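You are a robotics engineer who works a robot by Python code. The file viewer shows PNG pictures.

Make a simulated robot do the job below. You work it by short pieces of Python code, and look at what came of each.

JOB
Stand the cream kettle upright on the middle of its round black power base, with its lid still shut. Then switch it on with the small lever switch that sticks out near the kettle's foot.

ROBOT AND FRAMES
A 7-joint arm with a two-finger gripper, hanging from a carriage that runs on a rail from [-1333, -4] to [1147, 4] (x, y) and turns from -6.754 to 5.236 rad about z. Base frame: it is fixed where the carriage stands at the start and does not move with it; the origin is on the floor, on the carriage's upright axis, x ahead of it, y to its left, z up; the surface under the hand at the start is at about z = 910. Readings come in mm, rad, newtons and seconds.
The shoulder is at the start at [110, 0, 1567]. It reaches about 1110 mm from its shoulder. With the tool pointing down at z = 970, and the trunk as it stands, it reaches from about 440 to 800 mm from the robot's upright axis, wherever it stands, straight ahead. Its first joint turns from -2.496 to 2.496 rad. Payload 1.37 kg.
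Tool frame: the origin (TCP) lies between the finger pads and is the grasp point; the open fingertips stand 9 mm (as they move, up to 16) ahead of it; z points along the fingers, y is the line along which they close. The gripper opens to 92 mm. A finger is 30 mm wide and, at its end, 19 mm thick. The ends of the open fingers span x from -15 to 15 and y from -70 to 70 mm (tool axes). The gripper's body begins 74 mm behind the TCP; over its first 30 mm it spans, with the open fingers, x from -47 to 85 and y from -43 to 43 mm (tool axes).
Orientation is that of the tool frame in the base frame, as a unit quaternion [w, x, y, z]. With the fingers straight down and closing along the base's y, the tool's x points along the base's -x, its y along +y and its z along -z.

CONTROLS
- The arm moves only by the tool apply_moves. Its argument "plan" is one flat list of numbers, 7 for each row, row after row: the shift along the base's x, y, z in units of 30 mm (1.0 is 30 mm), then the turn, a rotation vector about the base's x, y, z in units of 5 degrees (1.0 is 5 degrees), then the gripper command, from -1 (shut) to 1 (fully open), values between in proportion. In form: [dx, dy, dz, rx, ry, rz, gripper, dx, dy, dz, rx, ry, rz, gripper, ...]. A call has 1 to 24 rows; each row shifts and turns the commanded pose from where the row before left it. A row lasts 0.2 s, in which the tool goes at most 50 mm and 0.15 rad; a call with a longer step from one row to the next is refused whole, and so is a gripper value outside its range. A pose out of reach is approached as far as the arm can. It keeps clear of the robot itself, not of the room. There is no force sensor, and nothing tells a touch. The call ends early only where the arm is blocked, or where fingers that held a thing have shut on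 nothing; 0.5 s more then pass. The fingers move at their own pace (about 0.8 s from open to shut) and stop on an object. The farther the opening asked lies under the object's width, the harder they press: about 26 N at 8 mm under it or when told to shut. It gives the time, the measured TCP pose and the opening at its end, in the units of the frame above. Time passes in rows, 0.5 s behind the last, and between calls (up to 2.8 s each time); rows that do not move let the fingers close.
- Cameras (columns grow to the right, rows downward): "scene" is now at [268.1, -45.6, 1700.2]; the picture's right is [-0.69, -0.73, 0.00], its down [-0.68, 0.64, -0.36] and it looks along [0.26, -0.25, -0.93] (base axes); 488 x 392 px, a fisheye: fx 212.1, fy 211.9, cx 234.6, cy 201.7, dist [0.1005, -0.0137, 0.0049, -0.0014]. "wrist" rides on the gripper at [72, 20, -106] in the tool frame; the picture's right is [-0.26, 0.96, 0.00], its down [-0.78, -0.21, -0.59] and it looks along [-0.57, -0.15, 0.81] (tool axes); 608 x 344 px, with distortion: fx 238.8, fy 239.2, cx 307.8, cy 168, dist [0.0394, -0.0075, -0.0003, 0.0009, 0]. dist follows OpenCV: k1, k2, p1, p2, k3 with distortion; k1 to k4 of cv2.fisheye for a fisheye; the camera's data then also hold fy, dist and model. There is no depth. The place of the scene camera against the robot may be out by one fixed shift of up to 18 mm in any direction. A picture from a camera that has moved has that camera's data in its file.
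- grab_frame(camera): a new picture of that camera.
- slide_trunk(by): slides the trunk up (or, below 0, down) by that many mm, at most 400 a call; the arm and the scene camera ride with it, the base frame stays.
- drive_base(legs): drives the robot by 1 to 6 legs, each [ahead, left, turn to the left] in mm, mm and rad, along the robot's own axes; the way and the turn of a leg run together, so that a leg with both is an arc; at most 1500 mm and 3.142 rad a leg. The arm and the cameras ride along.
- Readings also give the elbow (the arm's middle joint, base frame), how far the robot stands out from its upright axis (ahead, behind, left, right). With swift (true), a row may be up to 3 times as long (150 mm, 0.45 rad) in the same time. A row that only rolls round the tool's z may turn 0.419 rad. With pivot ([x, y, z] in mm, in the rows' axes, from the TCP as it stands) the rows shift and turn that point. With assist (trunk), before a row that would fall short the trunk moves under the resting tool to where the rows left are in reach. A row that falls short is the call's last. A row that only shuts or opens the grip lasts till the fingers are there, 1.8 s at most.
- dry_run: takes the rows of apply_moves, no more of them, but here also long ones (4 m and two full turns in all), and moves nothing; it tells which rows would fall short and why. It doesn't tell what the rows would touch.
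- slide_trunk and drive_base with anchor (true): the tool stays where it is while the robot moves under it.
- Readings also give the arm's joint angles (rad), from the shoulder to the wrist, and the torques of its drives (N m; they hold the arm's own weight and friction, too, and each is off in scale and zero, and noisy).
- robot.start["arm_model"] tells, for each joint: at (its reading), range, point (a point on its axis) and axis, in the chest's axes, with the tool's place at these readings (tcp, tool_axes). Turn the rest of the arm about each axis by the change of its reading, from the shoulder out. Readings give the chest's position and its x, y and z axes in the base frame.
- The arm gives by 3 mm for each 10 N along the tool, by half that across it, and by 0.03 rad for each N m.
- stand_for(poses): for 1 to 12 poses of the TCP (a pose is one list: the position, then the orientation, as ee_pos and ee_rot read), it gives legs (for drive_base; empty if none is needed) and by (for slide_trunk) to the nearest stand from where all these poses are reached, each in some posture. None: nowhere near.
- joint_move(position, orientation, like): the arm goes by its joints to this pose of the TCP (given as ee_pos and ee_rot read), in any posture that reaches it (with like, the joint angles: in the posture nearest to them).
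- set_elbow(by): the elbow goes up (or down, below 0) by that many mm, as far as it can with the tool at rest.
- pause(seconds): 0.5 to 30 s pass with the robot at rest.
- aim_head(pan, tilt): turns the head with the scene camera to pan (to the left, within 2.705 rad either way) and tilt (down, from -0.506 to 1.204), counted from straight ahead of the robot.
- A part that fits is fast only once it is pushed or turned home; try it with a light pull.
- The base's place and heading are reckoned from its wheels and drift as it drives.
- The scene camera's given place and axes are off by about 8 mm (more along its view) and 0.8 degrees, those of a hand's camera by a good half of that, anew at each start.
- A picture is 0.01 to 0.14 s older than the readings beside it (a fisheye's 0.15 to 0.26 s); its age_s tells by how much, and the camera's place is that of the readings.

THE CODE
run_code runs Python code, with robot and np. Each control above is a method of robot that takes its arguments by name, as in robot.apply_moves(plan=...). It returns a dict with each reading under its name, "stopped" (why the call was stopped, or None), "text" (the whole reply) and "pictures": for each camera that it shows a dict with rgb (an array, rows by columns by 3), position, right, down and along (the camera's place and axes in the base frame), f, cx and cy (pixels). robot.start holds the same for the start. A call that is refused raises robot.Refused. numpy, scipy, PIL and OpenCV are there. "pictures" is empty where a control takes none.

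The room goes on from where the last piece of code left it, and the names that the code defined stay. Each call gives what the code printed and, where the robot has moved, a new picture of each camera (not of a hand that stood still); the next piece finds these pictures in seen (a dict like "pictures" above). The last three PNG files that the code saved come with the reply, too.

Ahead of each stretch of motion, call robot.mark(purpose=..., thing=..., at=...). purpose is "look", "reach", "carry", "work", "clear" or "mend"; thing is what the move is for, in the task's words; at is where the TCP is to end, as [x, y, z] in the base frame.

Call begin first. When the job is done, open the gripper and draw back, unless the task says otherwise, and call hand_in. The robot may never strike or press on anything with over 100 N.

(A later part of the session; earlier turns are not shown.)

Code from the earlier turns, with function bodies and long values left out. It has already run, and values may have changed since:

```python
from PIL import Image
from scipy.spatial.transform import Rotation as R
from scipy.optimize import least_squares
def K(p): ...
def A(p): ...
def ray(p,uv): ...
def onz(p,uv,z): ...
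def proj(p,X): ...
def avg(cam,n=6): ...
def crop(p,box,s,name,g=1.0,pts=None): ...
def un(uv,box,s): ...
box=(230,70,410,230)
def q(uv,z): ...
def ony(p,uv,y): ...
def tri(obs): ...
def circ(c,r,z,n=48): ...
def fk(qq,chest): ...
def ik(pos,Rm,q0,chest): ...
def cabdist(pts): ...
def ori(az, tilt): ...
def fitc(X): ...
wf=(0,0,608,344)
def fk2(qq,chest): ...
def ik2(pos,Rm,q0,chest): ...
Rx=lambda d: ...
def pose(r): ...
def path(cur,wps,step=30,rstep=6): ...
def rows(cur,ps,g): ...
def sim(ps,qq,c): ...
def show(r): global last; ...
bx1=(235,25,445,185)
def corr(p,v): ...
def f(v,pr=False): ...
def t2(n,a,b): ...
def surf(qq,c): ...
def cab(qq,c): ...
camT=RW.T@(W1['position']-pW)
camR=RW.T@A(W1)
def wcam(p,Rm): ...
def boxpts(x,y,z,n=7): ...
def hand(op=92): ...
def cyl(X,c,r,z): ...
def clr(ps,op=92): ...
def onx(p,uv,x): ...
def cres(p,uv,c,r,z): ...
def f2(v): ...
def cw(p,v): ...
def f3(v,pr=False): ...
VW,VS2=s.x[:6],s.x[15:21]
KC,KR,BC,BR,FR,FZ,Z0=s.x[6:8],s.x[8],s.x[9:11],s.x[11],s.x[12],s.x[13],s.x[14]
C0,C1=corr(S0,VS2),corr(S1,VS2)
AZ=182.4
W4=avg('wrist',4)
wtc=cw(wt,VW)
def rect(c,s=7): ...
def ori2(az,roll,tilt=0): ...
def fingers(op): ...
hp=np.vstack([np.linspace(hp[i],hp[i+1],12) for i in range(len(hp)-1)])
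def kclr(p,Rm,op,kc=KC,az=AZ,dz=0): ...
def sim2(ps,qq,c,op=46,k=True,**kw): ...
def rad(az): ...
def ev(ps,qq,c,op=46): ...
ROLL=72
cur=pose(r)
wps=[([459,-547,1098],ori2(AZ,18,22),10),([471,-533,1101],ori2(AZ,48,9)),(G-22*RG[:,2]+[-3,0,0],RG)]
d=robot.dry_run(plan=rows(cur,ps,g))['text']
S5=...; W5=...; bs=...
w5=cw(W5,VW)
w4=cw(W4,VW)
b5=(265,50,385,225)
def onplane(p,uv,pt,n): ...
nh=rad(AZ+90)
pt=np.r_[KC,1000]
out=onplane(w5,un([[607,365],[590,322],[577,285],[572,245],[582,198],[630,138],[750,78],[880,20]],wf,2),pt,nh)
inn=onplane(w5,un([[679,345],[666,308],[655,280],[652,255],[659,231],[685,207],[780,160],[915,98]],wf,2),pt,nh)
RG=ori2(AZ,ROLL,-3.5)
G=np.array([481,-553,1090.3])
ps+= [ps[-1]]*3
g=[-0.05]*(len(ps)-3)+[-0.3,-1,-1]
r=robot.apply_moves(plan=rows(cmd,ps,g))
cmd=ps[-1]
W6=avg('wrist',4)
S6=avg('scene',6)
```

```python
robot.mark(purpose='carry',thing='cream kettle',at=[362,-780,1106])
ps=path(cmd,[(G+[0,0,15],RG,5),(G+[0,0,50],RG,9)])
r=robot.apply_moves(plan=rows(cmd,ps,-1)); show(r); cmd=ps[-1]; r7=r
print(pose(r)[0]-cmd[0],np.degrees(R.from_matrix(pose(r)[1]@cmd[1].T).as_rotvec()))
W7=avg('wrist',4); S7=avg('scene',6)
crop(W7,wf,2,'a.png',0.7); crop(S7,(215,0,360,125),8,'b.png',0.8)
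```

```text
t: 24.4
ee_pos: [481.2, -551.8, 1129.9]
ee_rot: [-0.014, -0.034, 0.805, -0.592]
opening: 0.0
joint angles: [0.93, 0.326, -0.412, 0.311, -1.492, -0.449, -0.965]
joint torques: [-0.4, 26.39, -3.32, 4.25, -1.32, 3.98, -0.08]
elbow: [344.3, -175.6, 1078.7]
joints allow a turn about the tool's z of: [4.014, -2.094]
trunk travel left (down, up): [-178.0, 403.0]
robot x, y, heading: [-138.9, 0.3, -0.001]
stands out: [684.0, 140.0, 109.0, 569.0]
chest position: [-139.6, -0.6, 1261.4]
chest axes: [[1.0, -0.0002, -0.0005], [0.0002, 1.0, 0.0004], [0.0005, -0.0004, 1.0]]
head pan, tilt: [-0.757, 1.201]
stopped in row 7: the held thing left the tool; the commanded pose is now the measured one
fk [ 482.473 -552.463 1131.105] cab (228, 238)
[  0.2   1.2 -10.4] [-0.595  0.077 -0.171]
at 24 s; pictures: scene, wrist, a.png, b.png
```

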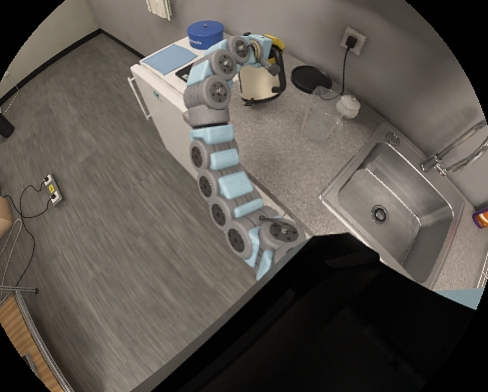

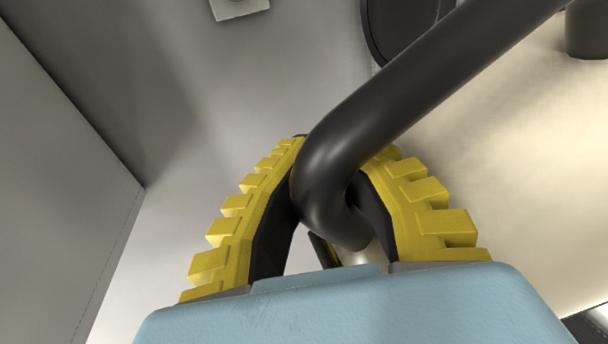

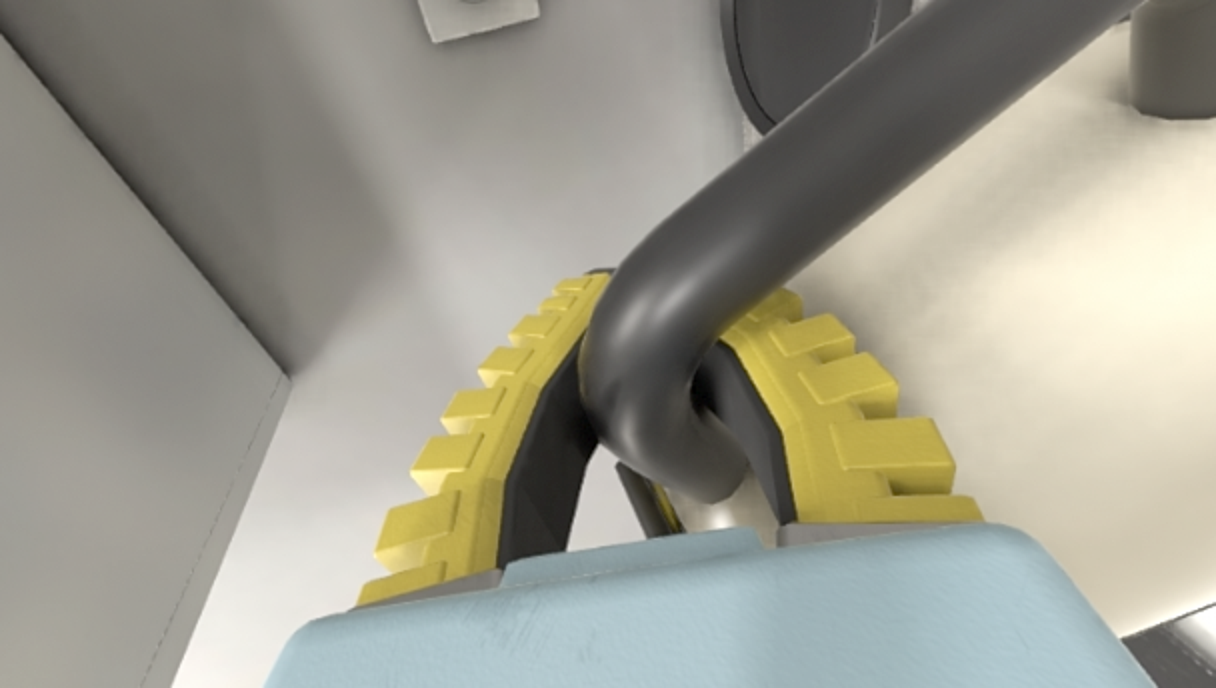

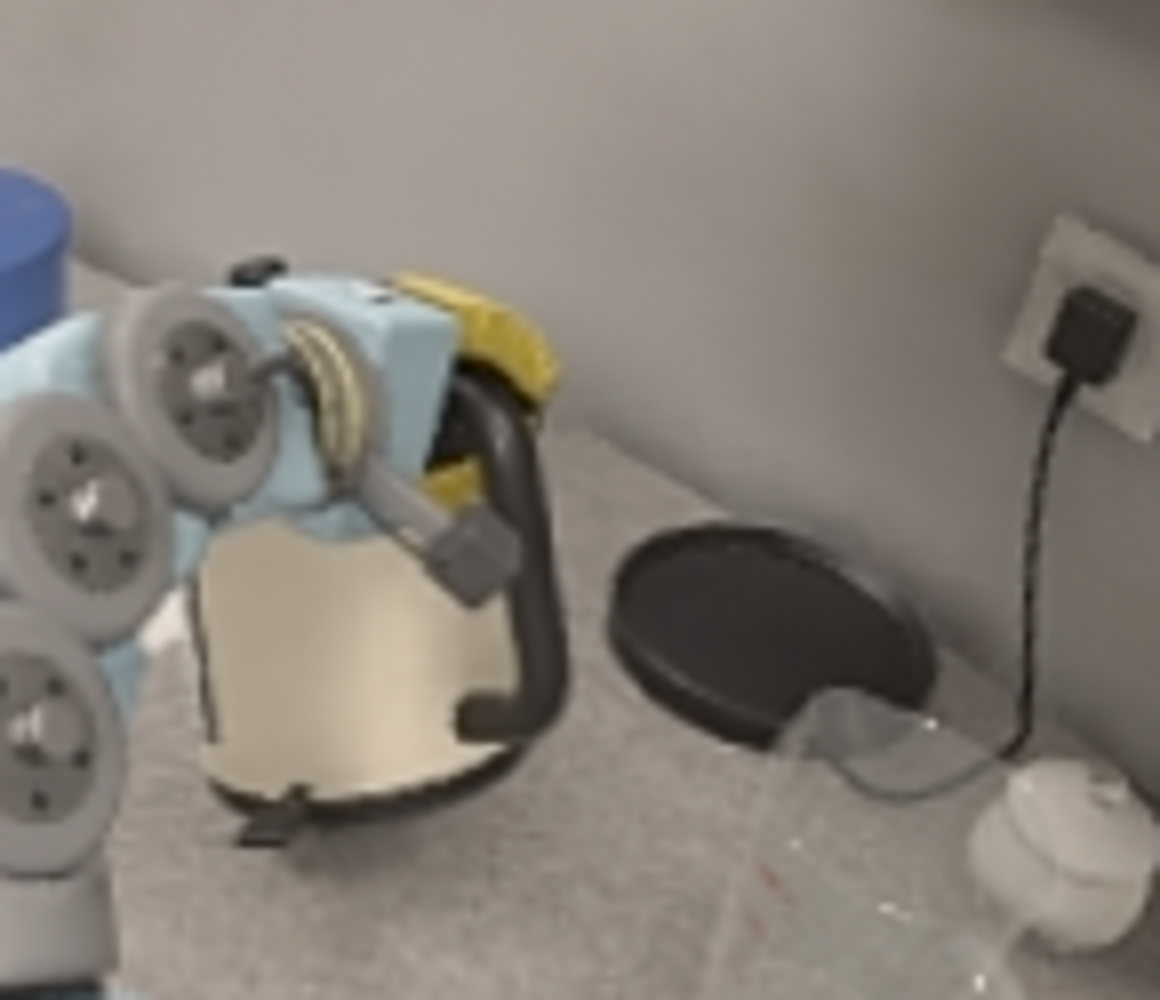

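```python
# kettle frame: origin at foot centre, x toward handle, z up
hp0=np.array([[60,1087.6],[87.3,1089.2],[99.5,1089.8],[109.6,1088],[118.3,1082.9],[125.2,1070.2],[128.2,1038],[130.2,997.8],[131,978],[127,966],[118,959],[100,952],[76,945]])-[0,Z0]
HP=np.vstack([np.linspace(hp0[i],hp0[i+1],25,endpoint=False) for i in range(len(hp0)-1)]); HP=np.c_[HP[:,0],0*HP[:,0],HP[:,1]]
RK0=R.from_euler('z',AZ,degrees=True).as_matrix(); PK0=np.r_[KC,Z0]
SWK=RK0.T@(np.array([509.6,-455.4,928.9])-PK0); print('switch',SWK)
KNK=RK0.T@(tri([(C0,un([318,262],box,7)),(C1,un([270,168],bx1,7))])[0]-PK0); print('knob',KNK); KNK[:2]=0
def raydist(p,uv,X):
    d=ray(p,uv); V=X-p['position']; return np.linalg.norm(np.cross(d[:,None],V[None]),axis=2).min(1)
def kpose(v): return v[:3],R.from_euler('ZYX',v[3:6],degrees=True).as_matrix()
def kpts():
    return np.vstack([HP[::12],circ([0,0],77,0),circ([0,0],78,12),circ([0,0],64,194),[SWK],[KNK]])
w7=cw(W7,VW); c7=corr(S7,VS2); b7=(215,0,360,125)
tube7=un([[940,10],[830,88],[700,190],[635,250],[595,320],[580,375],[600,440],[660,480],[700,499],[1120,20],[1000,112],[880,205],[780,288],[715,343],[690,398],[730,435]],wf,2)
foot7=un([[215,795],[310,824],[370,818],[440,803],[490,778],[522,752]],b7,8)
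def f4(v):
    p,Rm=kpose(v); H=HP@Rm.T+p
    return np.r_[raydist(w7,tube7,H)-11.6,(raydist(c7,foot7,circ([0,0],77,0,720)@Rm.T+p))/2,(proj(c7,np.array([SWK,KNK])@Rm.T+p)-un([[268,830],[257,269]],b7,8)).ravel()*1.5]
s=least_squares(f4,[530,-550,935,175,-20,0]); print(s.x,s.fun.round(1)); V7=s.x
p,Rm=kpose(s.x); X=kpts()@Rm.T+p; print('lowest',X[X[:,2].argmin()])
crop(w7,wf,2,'a.png',0.7,X[(X-w7['position'])@w7['along']>40]); crop(c7,b7,8,'b.png',0.8,X)
pt7,Rt7=pose(r7); print(((HP[::25]@Rm.T+p-pt7)@Rt7).round(1))
print('com',Rm@[5,0,80]+p)
```

```text
switch [ 58.108 -97.156  20.404]
knob [ -7.828  -9.556 225.5  ]
[ 516.946 -543.843  929.025  178.189  -25.61    -0.676] [-2.5  0.8  3.7  4.4  1.5  0.4  1.5  0.4 -1.  -7.6  2.9  2.2  2.1  1.8
  1.6  0.7  0.5  1.5  1.7  2.4  1.9  1.6  4.4 -3.5 -0.4 -0.9]
lowest [ 586.346 -546.037  895.742]
[[-59.9  10.1   0.2]
 [-35.2  -0.6  -4.9]
 [-24.1  -5.2  -7.1]
 [-14.1  -7.1  -8.5]
 [ -4.2  -5.4  -8.7]
 [  6.9   3.6  -6.9]
 [ 21.7  31.5   0.2]
 [ 38.6  66.9   9.4]
 [ 46.7  84.4  14. ]
 [ 47.5  96.5  17.5]
 [ 41.7 105.8  20.7]
 [ 27.7 118.2  25.5]]
com [ 546.97  -545.737 1003.322]
at 24 s; pictures: a.png, b.png
```

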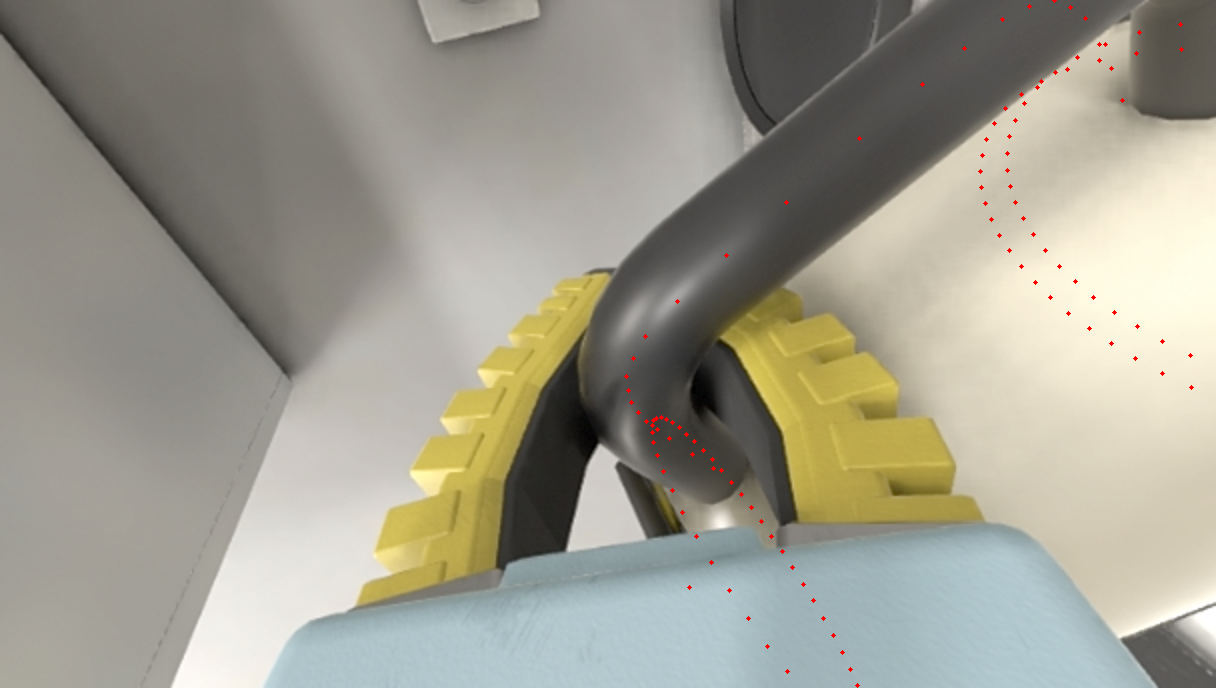

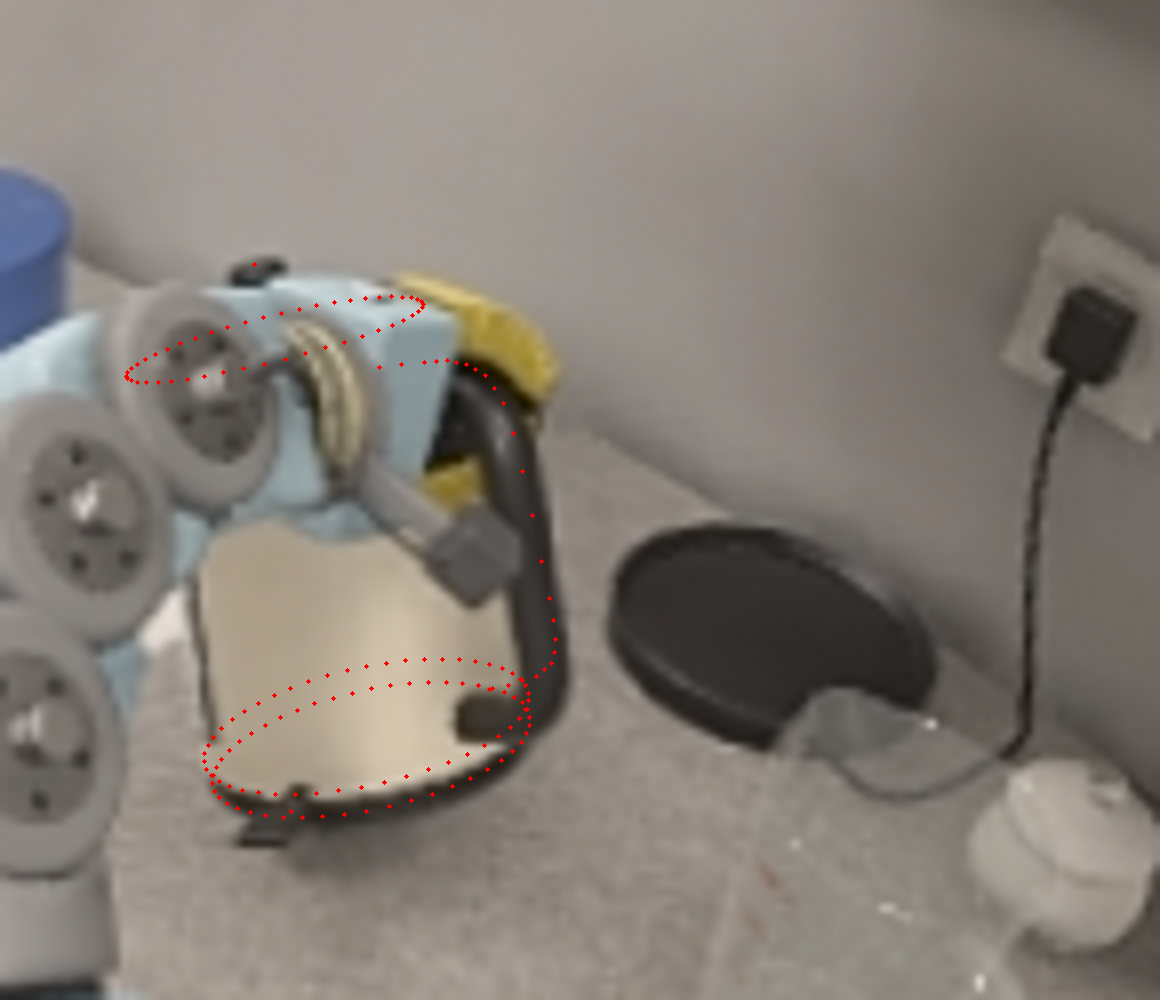

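```python
c5=corr(S5,VS2)
print(proj(c5,np.array([SWK,KNK])@RK0.T+PK0)-un([[245,762],[304,218]],bs,8))
foot5=un([[150,685],[200,722],[290,744],[350,740],[400,723],[428,705]],bs,8)
print(fitc(onz(c5,foot5,Z0)),cres(c5,foot5,KC,78,Z0))
tube5=un([[607,365],[590,322],[577,285],[572,245],[582,198],[603,162],[630,138],[750,78],[880,20],[679,345],[666,308],[655,280],[652,255],[659,231],[685,207],[780,160],[915,98],[955,80],[967,110],[969,160],[1040,15],[1058,55],[1061,110],[1059,155]],wf,2)
def mkH(h):
    X=np.vstack([np.linspace(h[i],h[i+1],40,endpoint=False) for i in range(len(h)-1)]); return np.c_[X[:,0],0*X[:,0],X[:,1]]
s=least_squares(lambda v:np.r_[raydist(w5,tube5,mkH(v[:-1].reshape(-1,2))@RK0.T+PK0)-v[-1],(v[:-1]-hp0.ravel())/8],np.r_[hp0.ravel(),11.5]); print(s.x.round(1),s.fun[:24].round(1))
hp1=s.x[:-1].reshape(-1,2); TR=s.x[-1]; HP=mkH(hp1)
KNK=RK0.T@(onplane(c5,un([[304,218]],bs,8),PK0,nh)[0]-PK0); print(KNK)
tube7=un([[940,10],[830,88],[700,190],[635,250],[595,320],[580,375],[600,440],[660,480],[700,499],[1120,20],[1000,112],[880,205],[780,288],[715,343],[690,398],[730,435],[1130,50],[1130,90]],wf,2)
def f4(v):
    p,Rm=kpose(v); H=HP@Rm.T+p
    return np.r_[raydist(w7,tube7,H)-TR,(raydist(c7,foot7,circ([0,0],78,0,720)@Rm.T+p))/4,(proj(c7,np.array([SWK,KNK])@Rm.T+p)-un([[268,830],[257,269]],b7,8)).ravel()*.7]
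best=min([least_squares(f4,[x,-550,z,a,t,0]) for x,z,a,t in [(530,935,175,-20),(535,935,170,-18),(525,940,172,-22)]],key=lambda s:s.cost); s=best
print(s.x,s.fun.round(1)); V7=s.x
p,Rm=kpose(s.x); X=kpts()@Rm.T+p; print('lowest',X[X[:,2].argmin()])
crop(w7,wf,2,'a.png',0.7,X[(X-w7['position'])@w7['along']>40]); crop(c7,b7,8,'b.png',0.8,X)
print(((HP[::40]@Rm.T+p-pt7)@Rt7).round(1))
print('com',Rm@[5,0,80]+p)
```

```text
[[ 0.453 -0.331]
 [ 3.444  0.087]]
(array([ 575.532, -552.443,   81.914]), np.float64(0.2938724931918273)) [ 2.368  1.041 -0.371 -0.685 -0.379  0.834]
[ 60.5 179.3  87.3 180.8  99.2 181.8 109.8 179.8 121.3 172.9 125.4 162.4
 128.2 129.5 130.3  89.4 131.6  69.5 125.3  59.5 117.7  52.6 102.3  46.2
  75.3  39.9  11.2] [ 1.1  0.5  0.   0.1  0.   0.1  0.  -0.  -0.1  0.9  0.5  0.2  0.1  0.1
  0.  -0.  -0.1 -0.8 -0.7 -0.  -0.8 -0.5 -0.5 -0.1]
[-14.267  -0.    220.276]
[ 525.502 -563.459  932.01   174.358  -21.019    6.237] [-2.8  0.6  3.2  3.5  0.5  1.5  1.9  0.2 -1.3 -1.6  2.2  3.3  2.7  2.3
  1.2  2.  -1.  -0.9  3.6  2.5  2.1  2.3  1.9  1.5  2.8 -2.  -1.1 -0.5]
lowest [ 595.768 -550.493  903.312]
[[-54.4   7.6  -2.8]
 [-29.5  -0.4  -9. ]
 [-18.5  -4.3 -11.8]
 [ -7.9  -5.1 -13.4]
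 [  5.1  -1.8 -13.5]
 [ 12.3   6.5 -10.7]
 [ 25.1  35.1  -0.1]
 [ 39.4  70.1  13.1]
 [ 46.8  87.5  19.6]
 [ 43.9  97.9  24.3]
 [ 38.9 105.9  28.3]
 [ 26.3 115.4  33.7]]
com [ 550.097 -557.155 1008.038]
at 24 s; pictures: a.png, b.png
```

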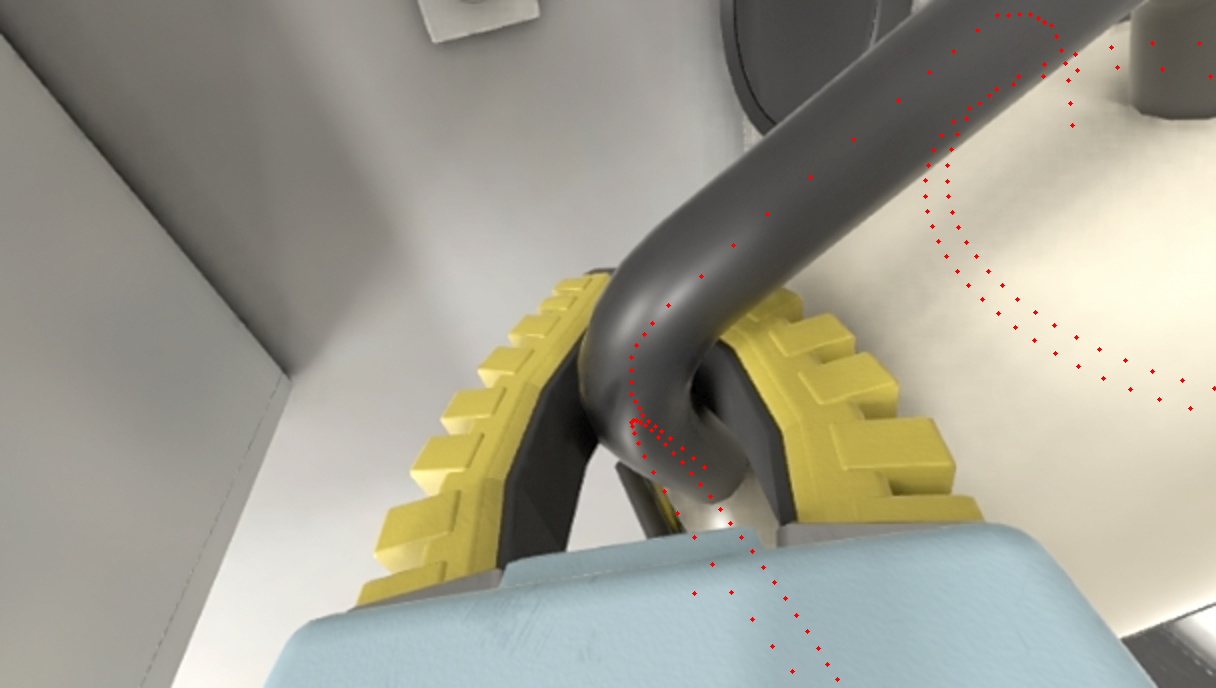

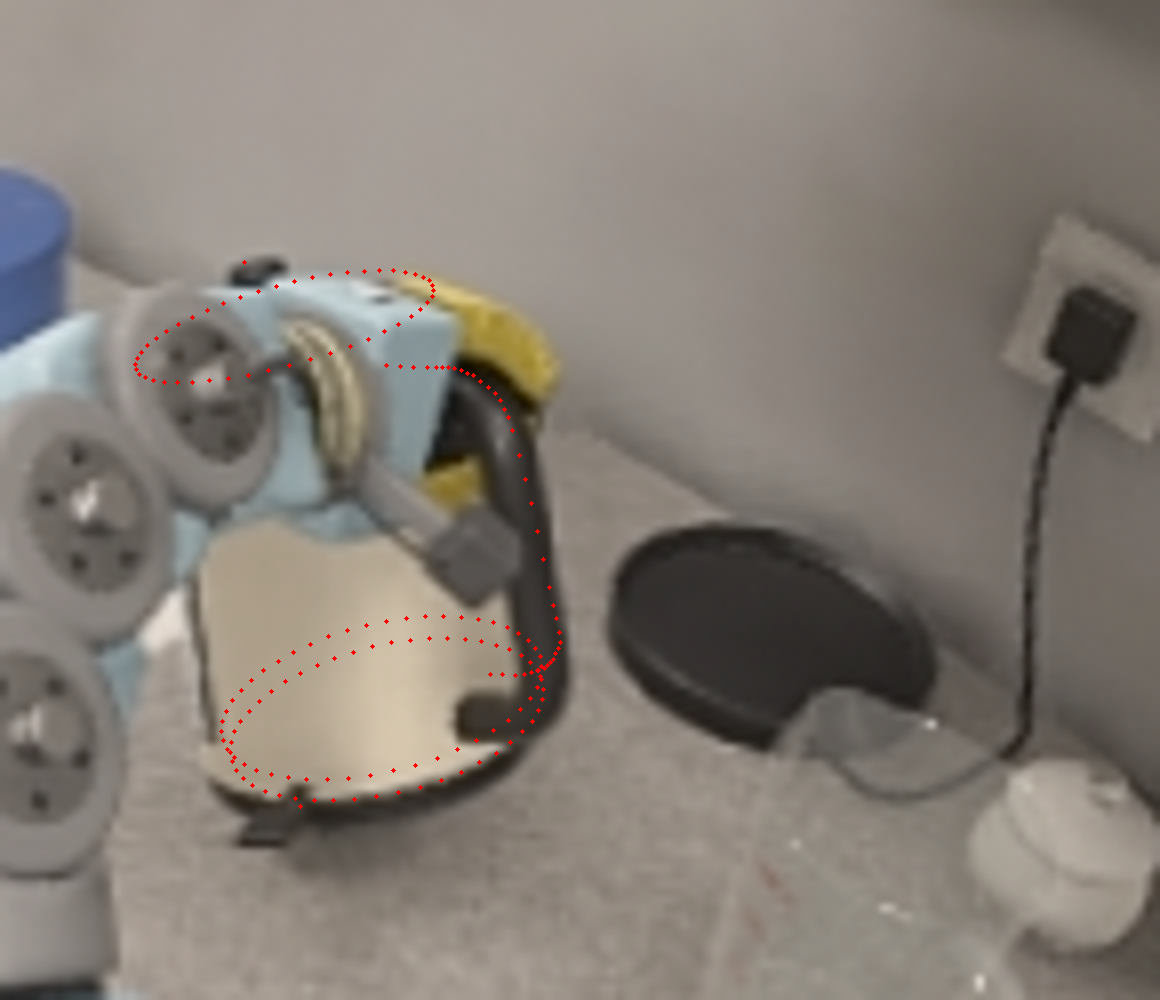

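```python
def f4(v):
    p,Rm=kpose(v); H=HP@Rm.T+p
    return np.r_[raydist(w7,tube7,H)-TR,raydist(w7,un([[1200,70]],wf,2),H[-60:])/4,raydist(c7,un([[480,718],[525,722]],b7,8),H)/3,(raydist(c7,foot7,circ([0,0],78,0,720)@Rm.T+p))/3,(proj(c7,np.array([SWK,KNK])@Rm.T+p)-un([[268,830],[257,269]],b7,8)).ravel()*.7]
ss=[least_squares(f4,[x,y,z,a,t,ro]) for x,y,z,a,t,ro in [(530,-545,935,170,-20,0),(535,-550,935,165,-18,0),(520,-545,940,168,-22,-3),(520,-550,935,160,-20,-3)]]
for s in ss: print(s.cost,s.x)
s=min(ss,key=lambda s:s.cost)
print(s.x,s.fun.round(1)); V7=s.x
p,Rm=kpose(s.x); X=kpts()@Rm.T+p; print('lowest',X[X[:,2].argmin()])
crop(w7,wf,2,'a.png',0.7,X[(X-w7['position'])@w7['along']>40]); crop(c7,b7,8,'b.png',0.8,X)
print(((HP[::40]@Rm.T+p-pt7)@Rt7).round(1))
print('com',Rm@[5,0,80]+p)
```

```text
14.472801456329998 [ 512.714 -539.283  932.444  172.186  -21.395    1.711]
14.475135566763283 [ 512.645 -539.336  932.445  172.144  -21.414    1.723]
14.474641499627683 [ 512.633 -539.297  932.444  172.154  -21.42     1.713]
14.473729385512438 [ 512.67  -539.25   932.437  172.187  -21.411    1.703]
[ 512.714 -539.283  932.444  172.186  -21.395    1.711] [-1.5  0.   1.   0.4 -2.1 -0.1  0.8 -0.1 -1.6 -1.4 -1.2 -0.7  0.1  0.8
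 -1.1 -0.7 -0.3 -0.6  0.2  1.4  2.3  0.1  0.5  0.9  0.7  1.1  0.9  0.4
 -0.4  0.4  0.4]
lowest [ 584.392 -538.98   904.316]
[[-42.3  10.1 -12.6]
 [-17.6   2.2 -19.5]
 [ -6.7  -1.7 -22.7]
 [  3.9  -2.4 -24.8]
 [ 16.7   1.1 -25.9]
 [ 23.8   9.8 -24.3]
 [ 36.5  39.3 -16.6]
 [ 50.6  75.6  -7. ]
 [ 58.   93.6  -2.3]
 [ 55.  104.3   1.7]
 [ 50.1 112.5   5.3]
 [ 37.5 122.1  10.7]]
com [ 537.326 -540.25  1008.722]
at 24 s; pictures: a.png, b.png
```

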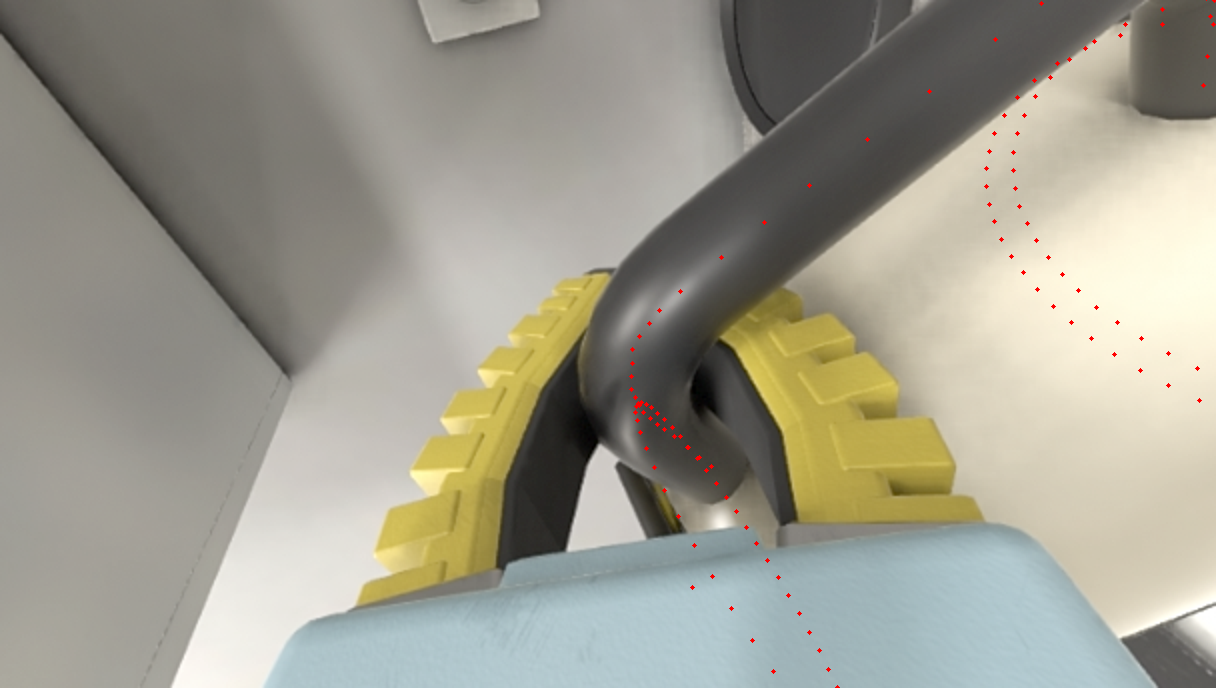

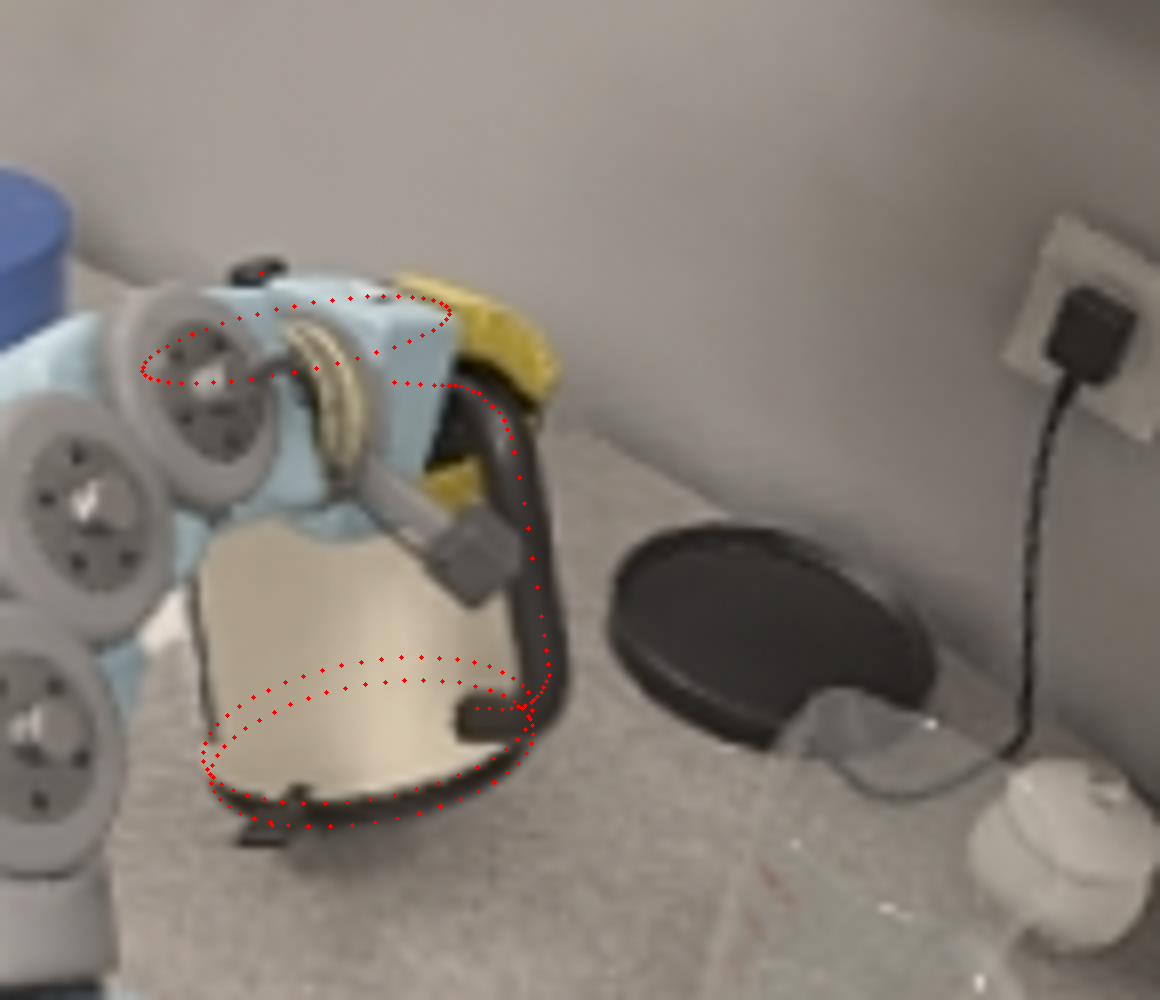

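```python
print('L near',onx(wtc,un([[505,560],[510,478],[545,398],[578,345]],wf,2),15))
print('L far',onx(wtc,un([[568,548],[586,465],[598,443]],wf,2),-15))
print('R near',onx(wtc,un([[790,518],[778,435],[728,348]],wf,2),15))
print('R far',onx(wtc,un([[776,520],[750,465],[715,415]],wf,2),-15))
print('outer',onx(wtc,un([[375,550],[411,468],[441,412],[478,368],[510,335],[955,465],[897,385],[853,337]],wf,2),15))
from scipy.optimize import minimize
def segbox(P,a,b,s,th):
    # P tool coords; inner face from a to b in (y,z); s side
    a=np.array([s*a[0],a[1]]);b=np.array([s*b[0],b[1]]); t=(b-a)/np.linalg.norm(b-a); n=s*np.array([t[1],-t[0]])
    c=(a+b)/2+n*th/2; d=P[:,1:]-c
    q=np.abs(np.c_[P[:,0],d@t,d@n])-[15,np.linalg.norm(b-a)/2,th/2]
    return np.linalg.norm(np.maximum(q,0),axis=1)+np.minimum(q.max(1),0)
```

```text
L near [[ 15.    -18.362 -70.918]
 [ 15.    -20.448 -56.882]
 [ 15.    -16.76  -39.074]
 [ 15.    -11.164 -24.068]]
L far [[-15.    -20.969 -51.974]
 [-15.    -18.281 -31.372]
 [-15.    -15.485 -25.122]]
R near [[ 15.     20.322 -70.87 ]
 [ 15.     22.409 -57.587]
 [ 15.     19.163 -35.363]]
R far [[-15.     21.184 -52.429]
 [-15.     19.26  -39.042]
 [-15.     14.371 -22.928]]
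outer [[ 15.    -40.788 -65.965]
 [ 15.    -40.804 -50.58 ]
 [ 15.    -39.459 -36.916]
 [ 15.    -34.536 -24.555]
 [ 15.    -28.972 -14.019]
 [ 15.     41.39  -66.772]
 [ 15.     41.283 -51.931]
 [ 15.     39.847 -39.214]]
at 24 s; pictures: none, as the robot has not moved
```

```python
prof=[(18.7,-74),(21,-56),(18,-37),(12,-20),(4,-3),(-2,10)]; ths=[22,22,21,20,19]
Hs=HP[::8][:45]
def tubeclr(P):
    d=np.min([segbox(P,prof[i],prof[i+1],s,ths[i]) for i in range(5) for s in (-1,1)],axis=0)
    return d-TR
fpts=np.array([[x,s*(y+f*20),z+f*(4 if z>-40 else 0)] for y,z in prof for x in (-15,15) for s in (-1,1) for f in (0,1)])
palm=boxpts((-28,28),(-43,43),(-120,-74),5)
campts=boxpts((-17,17),(-17,17),(-30,2),4)@camR.T+camT+VW[:3]
def bodyclr(Xk):
    rr=np.interp(Xk[:,2],[12,187,195],[78,64.5,65]); return np.maximum(np.hypot(Xk[:,0],Xk[:,1])-rr,Xk[:,2]-205)
COM=np.array([6,0,80.])
def hang(Rt,pk,Rk,zfix=None):
    # tool at origin; kettle parametrised about its handle corner
    c0=np.array([115,0,170.]); w0=pk+Rk@c0
    def P(v):
        Rm=R.from_rotvec(v[3:]/100).as_matrix()@Rk; return w0+v[:3]-Rm@c0,Rm
    def con(v):
        p,Rm=P(v); T=(Hs@Rm.T+p)@Rt
        o=np.r_[tubeclr(T),bodyclr((np.vstack([fpts,palm,campts])@Rt.T-p)@Rm)]
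        if zfix is not None: o=np.r_[o,T[22,2]-zfix,T[30,2]-zfix-6]
        return o
    s=minimize(lambda v:(P(v)[0]+P(v)[1]@COM)[2]+1e-4*v@v,np.zeros(6),constraints={'type':'ineq','fun':con},method='SLSQP',bounds=[(-25,25)]*3+[(-60,60)]*3,options={'maxiter':300})
    return P(s.x)
Rz=lambda d:R.from_euler('z',d,degrees=True).as_matrix()
pk7,Rk7=kpose(V7)
for zf in (None,-33):
  pk,Rk=pk7-pt7,Rk7
  for th in (0,30,50,70,90,100,110,120,130):
    Rt=ori2(AZ,ROLL,0)@Rz(th)
    pk,Rk=hang(Rt,pk,Rk,zf)
    T=(HP[[160,200,240]]@Rk.T+pk)
    print(th,R.from_matrix(Rk).as_euler('ZYX',degrees=True).round(),'foot',pk.round(),'corner',T[0].round(),(T@Rt).round().tolist(),[round(bodyclr((X@Rt.T-pk)@Rk).min()) for X in (fpts,palm,campts)])
```

```text
0 [-178.  -55.    0.] foot [ -70.   37. -184.] corner [ 2. 40. 14.] [[-4.0, -1.0, -42.0], [7.0, 1.0, -42.0], [36.0, 17.0, -37.0]] [15, 27, 96]
30 [173. -54.  -0.] foot [ -47.   30. -185.] corner [19. 21. 15.] [[-21.0, 3.0, -24.0], [-10.0, 0.0, -25.0], [23.0, 2.0, -24.0]] [26, 52, 79]
50 [156. -51.  -0.] foot [ -35.   42. -182.] corner [18. 17. 22.] [[-24.0, 4.0, -22.0], [-14.0, -0.0, -26.0], [18.0, -5.0, -32.0]] [20, 53, 63]
70 [132. -50.  -4.] foot [ -12.   50. -176.] corner [14.  3. 28.] [[-29.0, 5.0, -11.0], [-21.0, 1.0, -18.0], [8.0, -5.0, -33.0]] [11, 64, 57]
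90 [ 94. -50.   1.] foot [  -5.   52. -173.] corner [ 1. -3. 31.] [[-30.0, 1.0, -7.0], [-23.0, 0.0, -16.0], [3.0, -1.0, -36.0]] [14, 75, 54]
100 [ 91. -49.   0.] foot [  -4.   49. -175.] corner [-3. -2. 30.] [[-29.0, 2.0, -8.0], [-22.0, 1.0, -17.0], [4.0, -3.0, -36.0]] [11, 76, 60]
110 [ 88. -50.  -2.] foot [  -1.   53. -174.] corner [-8. -3. 29.] [[-29.0, 2.0, -7.0], [-23.0, 1.0, -16.0], [3.0, -5.0, -36.0]] [10, 70, 62]
120 [ 78. -50.  -2.] foot [   5.   52. -176.] corner [-13.  -1.  28.] [[-30.0, 2.0, -8.0], [-23.0, 1.0, -16.0], [4.0, -5.0, -35.0]] [10, 67, 71]
130 [ 48. -51.   0.] foot [  20.   52. -182.] corner [-17.   9.  22.] [[-24.0, -1.0, -16.0], [-15.0, 1.0, -23.0], [16.0, -0.0, -36.0]] [17, 60, 81]
0 [-174.  -40.    1.] foot [ -23.   26. -195.] corner [-7. 30. 15.] [[5.0, -5.0, -34.0], [15.0, -0.0, -32.0], [38.0, 22.0, -23.0]] [13, 23, 109]
30 [173. -54.  -0.] foot [ -47.   30. -185.] corner [19. 21. 15.] [[-21.0, 3.0, -24.0], [-10.0, 0.0, -25.0], [23.0, 2.0, -24.0]] [26, 52, 79]
50 [162. -44.  -0.] foot [ -16.   29. -187.] corner [17. 18. 21.] [[-23.0, 4.0, -23.0], [-12.0, -0.0, -25.0], [21.0, -3.0, -27.0]] [24, 56, 73]
70 [135. -29.   1.] foot [  24.   -5. -184.] corner [ 9. 12. 26.] [[-23.0, 2.0, -19.0], [-12.0, -1.0, -23.0], [21.0, -3.0, -27.0]] [16, 79, 95]
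90 [104. -27.  -0.] foot [  10.  -24. -177.] corner [ 2.  4. 33.] [[-30.0, 2.0, -14.0], [-20.0, 1.0, -19.0], [12.0, -3.0, -27.0]] [17, 100, 106]
100 [ 71. -30.  -3.] foot [  -4.  -16. -179.] corner [-8.  4. 32.] [[-30.0, -3.0, -14.0], [-20.0, -1.0, -19.0], [12.0, 3.0, -27.0]] [14, 93, 102]
110 [ 52. -36.  -0.] foot [ -12.    6. -181.] corner [-14.   5.  30.] [[-30.0, -4.0, -14.0], [-20.0, -1.0, -19.0], [12.0, 3.0, -27.0]] [15, 77, 95]
120 [ 42. -43.  -0.] foot [   2.   24. -182.] corner [-19.   6.  27.] [[-30.0, -4.0, -15.0], [-20.0, -1.0, -19.0], [12.0, 3.0, -27.0]] [19, 68, 89]
130 [ 29. -44.  -0.] foot [  12.   29. -187.] corner [-17.  14.  21.] [[-23.0, -2.0, -20.0], [-12.0, 1.0, -23.0], [21.0, 3.0, -27.0]] [23, 60, 95]
at 24 s; pictures: none, as the robot has not moved
```

```python
cur=pose(r7)
E=np.array([584,-539,Z0]); c0=np.array([480,-529,1139.])
ps=[]
for f_ in (0.1,0.24,0.4,0.55,0.68,0.79,0.88,0.95,1.0):
    c=E+R.from_rotvec([0,-np.radians(19.7)*f_,0]).apply(c0-E)
    ps.append((cur[0]+c-c0+[12*f_,0,0],cur[1]))
print([p.round() for p,_ in ps]); sim2(ps[-1:],r7['joint angles'],r7['chest position'],20,False)
d=robot.dry_run(plan=rows(cur,ps,-1))['text']; print(d)
if d.startswith('every'):
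    robot.mark(purpose='mend',thing='cream kettle',at=ps[-1][0].round().tolist())
    r=robot.apply_moves(plan=rows(cur,ps,-1)); show(r); cmd=ps[-1]; r8=r
    print(pose(r)[0]-cmd[0],np.degrees(R.from_matrix(pose(r)[1]@cmd[1].T).as_rotvec()))
    W8=avg('wrist',4); S8=avg('scene',6)
    crop(W8,wf,2,'a.png',0.7); crop(S8,bs,8,'b.png',0.8)
```

```text
[array([ 475., -552., 1126.]), array([ 465., -552., 1121.]), array([ 455., -552., 1113.]), array([ 446., -552., 1106.]), array([ 439., -552., 1100.]), array([ 433., -552., 1094.]), array([ 428., -552., 1088.]), array([ 424., -552., 1084.]), array([ 422., -552., 1081.])]
[ 422. -552. 1081.] 0.0 [ 0.92  0.25 -0.43  0.38 -1.53 -0.4  -1.12] cab (267, 264) kettle  jug 61 zmin 938.0
every row is in reach
t: 26.5
ee_pos: [423.3, -553.1, 1083.5]
ee_rot: [-0.013, -0.034, 0.805, -0.592]
opening: 0.0
joint angles: [0.915, 0.25, -0.424, 0.386, -1.511, -0.4, -1.114]
joint torques: [0.67, 23.72, -1.85, 5.61, -1.37, 3.51, -0.17]
elbow: [317.9, -149.8, 1029.6]
joints allow a turn about the tool's z of: [4.014, -1.92]
trunk travel left (down, up): [-178.0, 403.0]
robot x, y, heading: [-138.8, 0.3, -0.001]
stands out: [623.0, 140.0, 109.0, 570.0]
chest position: [-139.1, -0.7, 1261.4]
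chest axes: [[1.0, 0.0, -0.0001], [0.0, 1.0, 0.0002], [0.0001, -0.0002, 1.0]]
head pan, tilt: [-0.757, 1.201]
fk [ 422.985 -553.091 1085.305] cab (264, 261)
[ 1.715 -1.3    2.149] [ 0.004 -0.092  0.068]
at 27 s; pictures: scene, wrist, a.png, b.png
```

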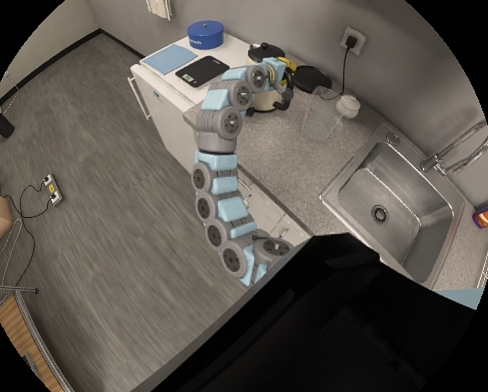

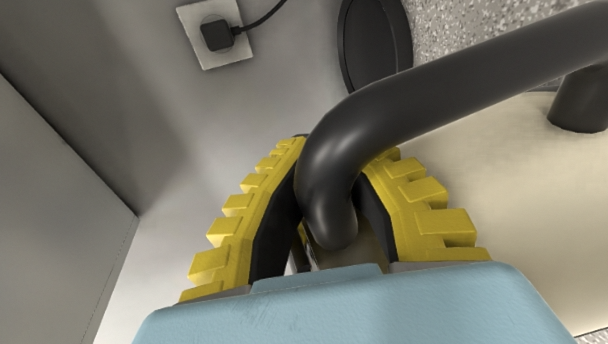

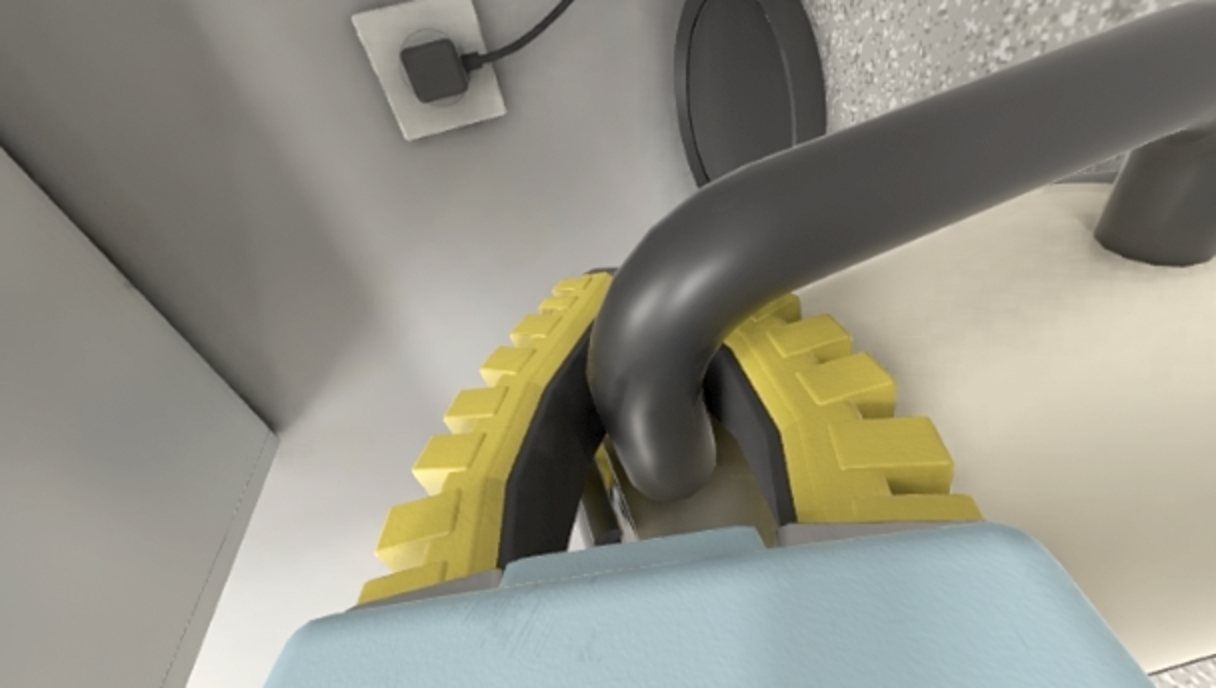

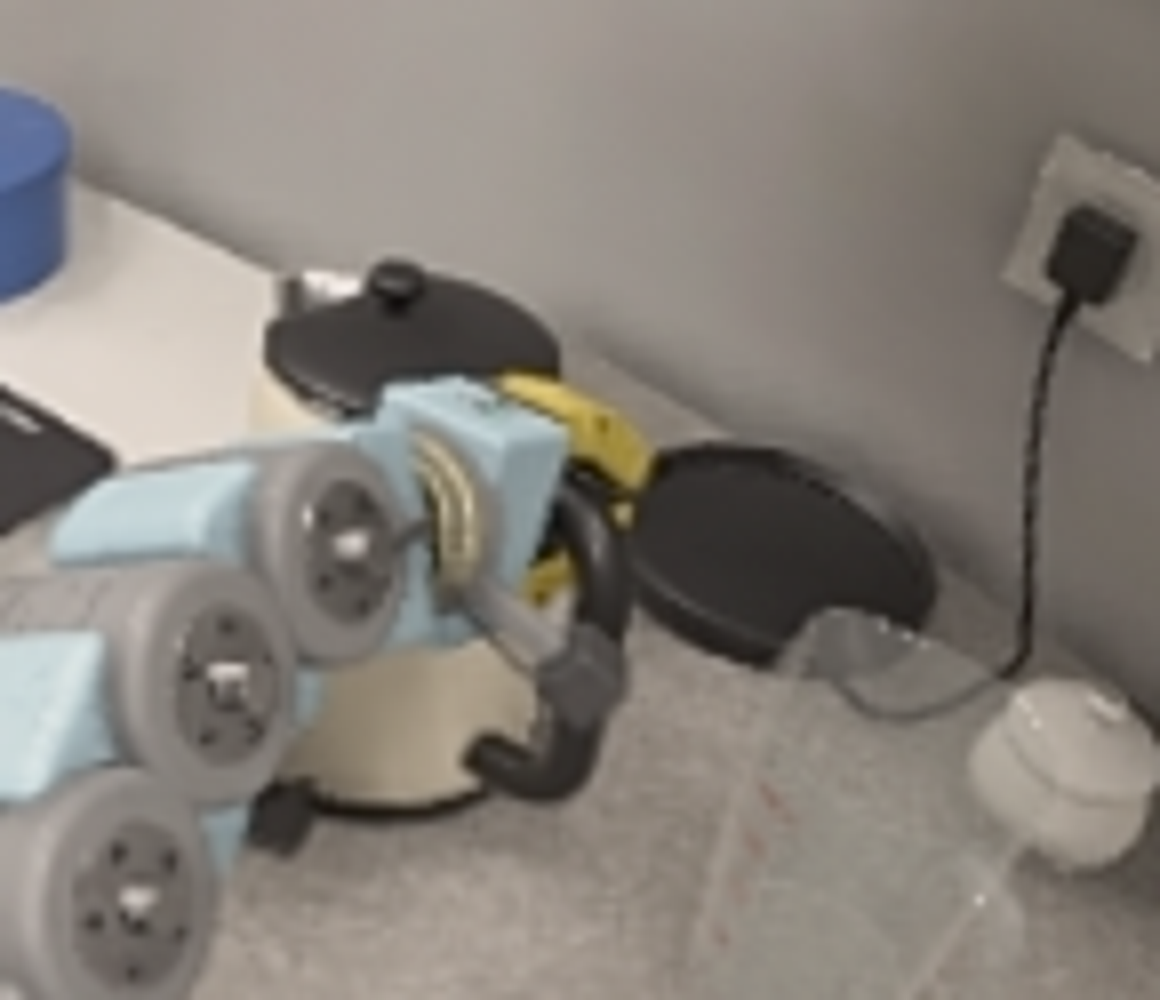

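```python
w8=cw(W8,VW); c8=corr(S8,VS2)
tube8=un([[1150,15],[1000,70],[830,135],[700,188],[645,235],[600,305],[589,365],[606,430],[716,450],[705,380],[735,330],[810,283],[930,232],[1080,170],[1112,195]],wf,2)
foot8=un([[330,812],[380,818],[440,815],[485,797]],bs,8)
def f5(v):
    p,Rm=kpose(np.r_[v[0],v[1],Z0,v[2],0,0]); H=HP@Rm.T+p
    return np.r_[raydist(w8,tube8,H)-TR,(raydist(c8,foot8,circ([0,0],78,0,720)@Rm.T+p))/2,(proj(c8,np.array([SWK,KNK])@Rm.T+p)-un([[278,826],[397,276]],bs,8)).ravel()]
s=least_squares(f5,[510,-540,172]); print(s.x,s.fun.round(1)); K8=s.x
profO=[(19.5,-74),(26,-57),(33,-42),(39,-27),(45,-12),(53,10)]
prof=profO; ths=[20,20,19,19,18]
Hs=HP[::5]
fpts=np.array([[x,s*(y+f*18),z-f*7] for y,z in np.vstack([np.linspace(prof[i],prof[i+1],3,endpoint=False) for i in range(5)]) for x in (-15,15) for s in (-1,1) for f in (0,1)])
palm=np.vstack([boxpts((-26,26),(-43,43),(-120,-74),5),boxpts((-47,-26),(-20,20),(-140,-95),3)])
for roll in (90,76):
 for tl in (0,8,14):
    Rt=ori2(180,roll,tl)
    pk=-(np.array([-95,0,113.])+35*Rt[:,2]); Rk=Rz(180)
    for it in range(3): pk,Rk=hang(Rt,pk,Rk)
    T=(HP[[80,440]]@Rk.T+pk)
    print(roll,tl,R.from_matrix(Rk).as_euler('ZYX',degrees=True).round(1),'foot',pk.round(),(T@Rt).round().tolist(),[round(bodyclr((X@Rt.T-pk)@Rk).min()) for X in (fpts,palm,campts)],tubeclr((Hs@Rk.T+pk)@Rt).min().round(1))
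```

```text
[ 511.733 -539.206  171.493] [-0.4  0.1  0.4  0.5 -0.6 -0.5 -0.8 -1.   2.4  1.5  0.7 -0.7 -0.8 -1.2
  0.2  1.2  1.3  0.4  0.1  0.4  0.4  0.5  0.4]
90 0 [173.2  -4.   -1. ] foot [  85.   40. -122.] [[1.0, -67.0, -48.0], [13.0, 68.0, -51.0]] [0, 0, 93] -0.0
90 8 [161.2   6.3  -0.6] foot [ 103.   36. -113.] [[2.0, -58.0, -72.0], [9.0, 78.0, -70.0]] [0, 0, 92] -0.0
90 14 [160.6  12.   -2.7] foot [ 115.   36. -101.] [[2.0, -58.0, -73.0], [9.0, 78.0, -70.0]] [0, 0, 92] 0.0
76 0 [172.3  -5.2 -12.7] foot [  86.   58. -109.] [[1.0, -67.0, -47.0], [12.0, 68.0, -46.0]] [0, 4, 97] -0.0
76 8 [164.2   3.1 -10.1] foot [ 101.   59. -102.] [[2.0, -56.0, -74.0], [10.0, 78.0, -63.0]] [0, 0, 93] 0.0
76 14 [180.   0.   0.] foot [  93.   34. -105.] [[-13.0, -66.0, -51.0], [23.0, 61.0, -20.0]] [-11, 6, 98] -8.6
at 27 s; pictures: none, as the robot has not moved
```

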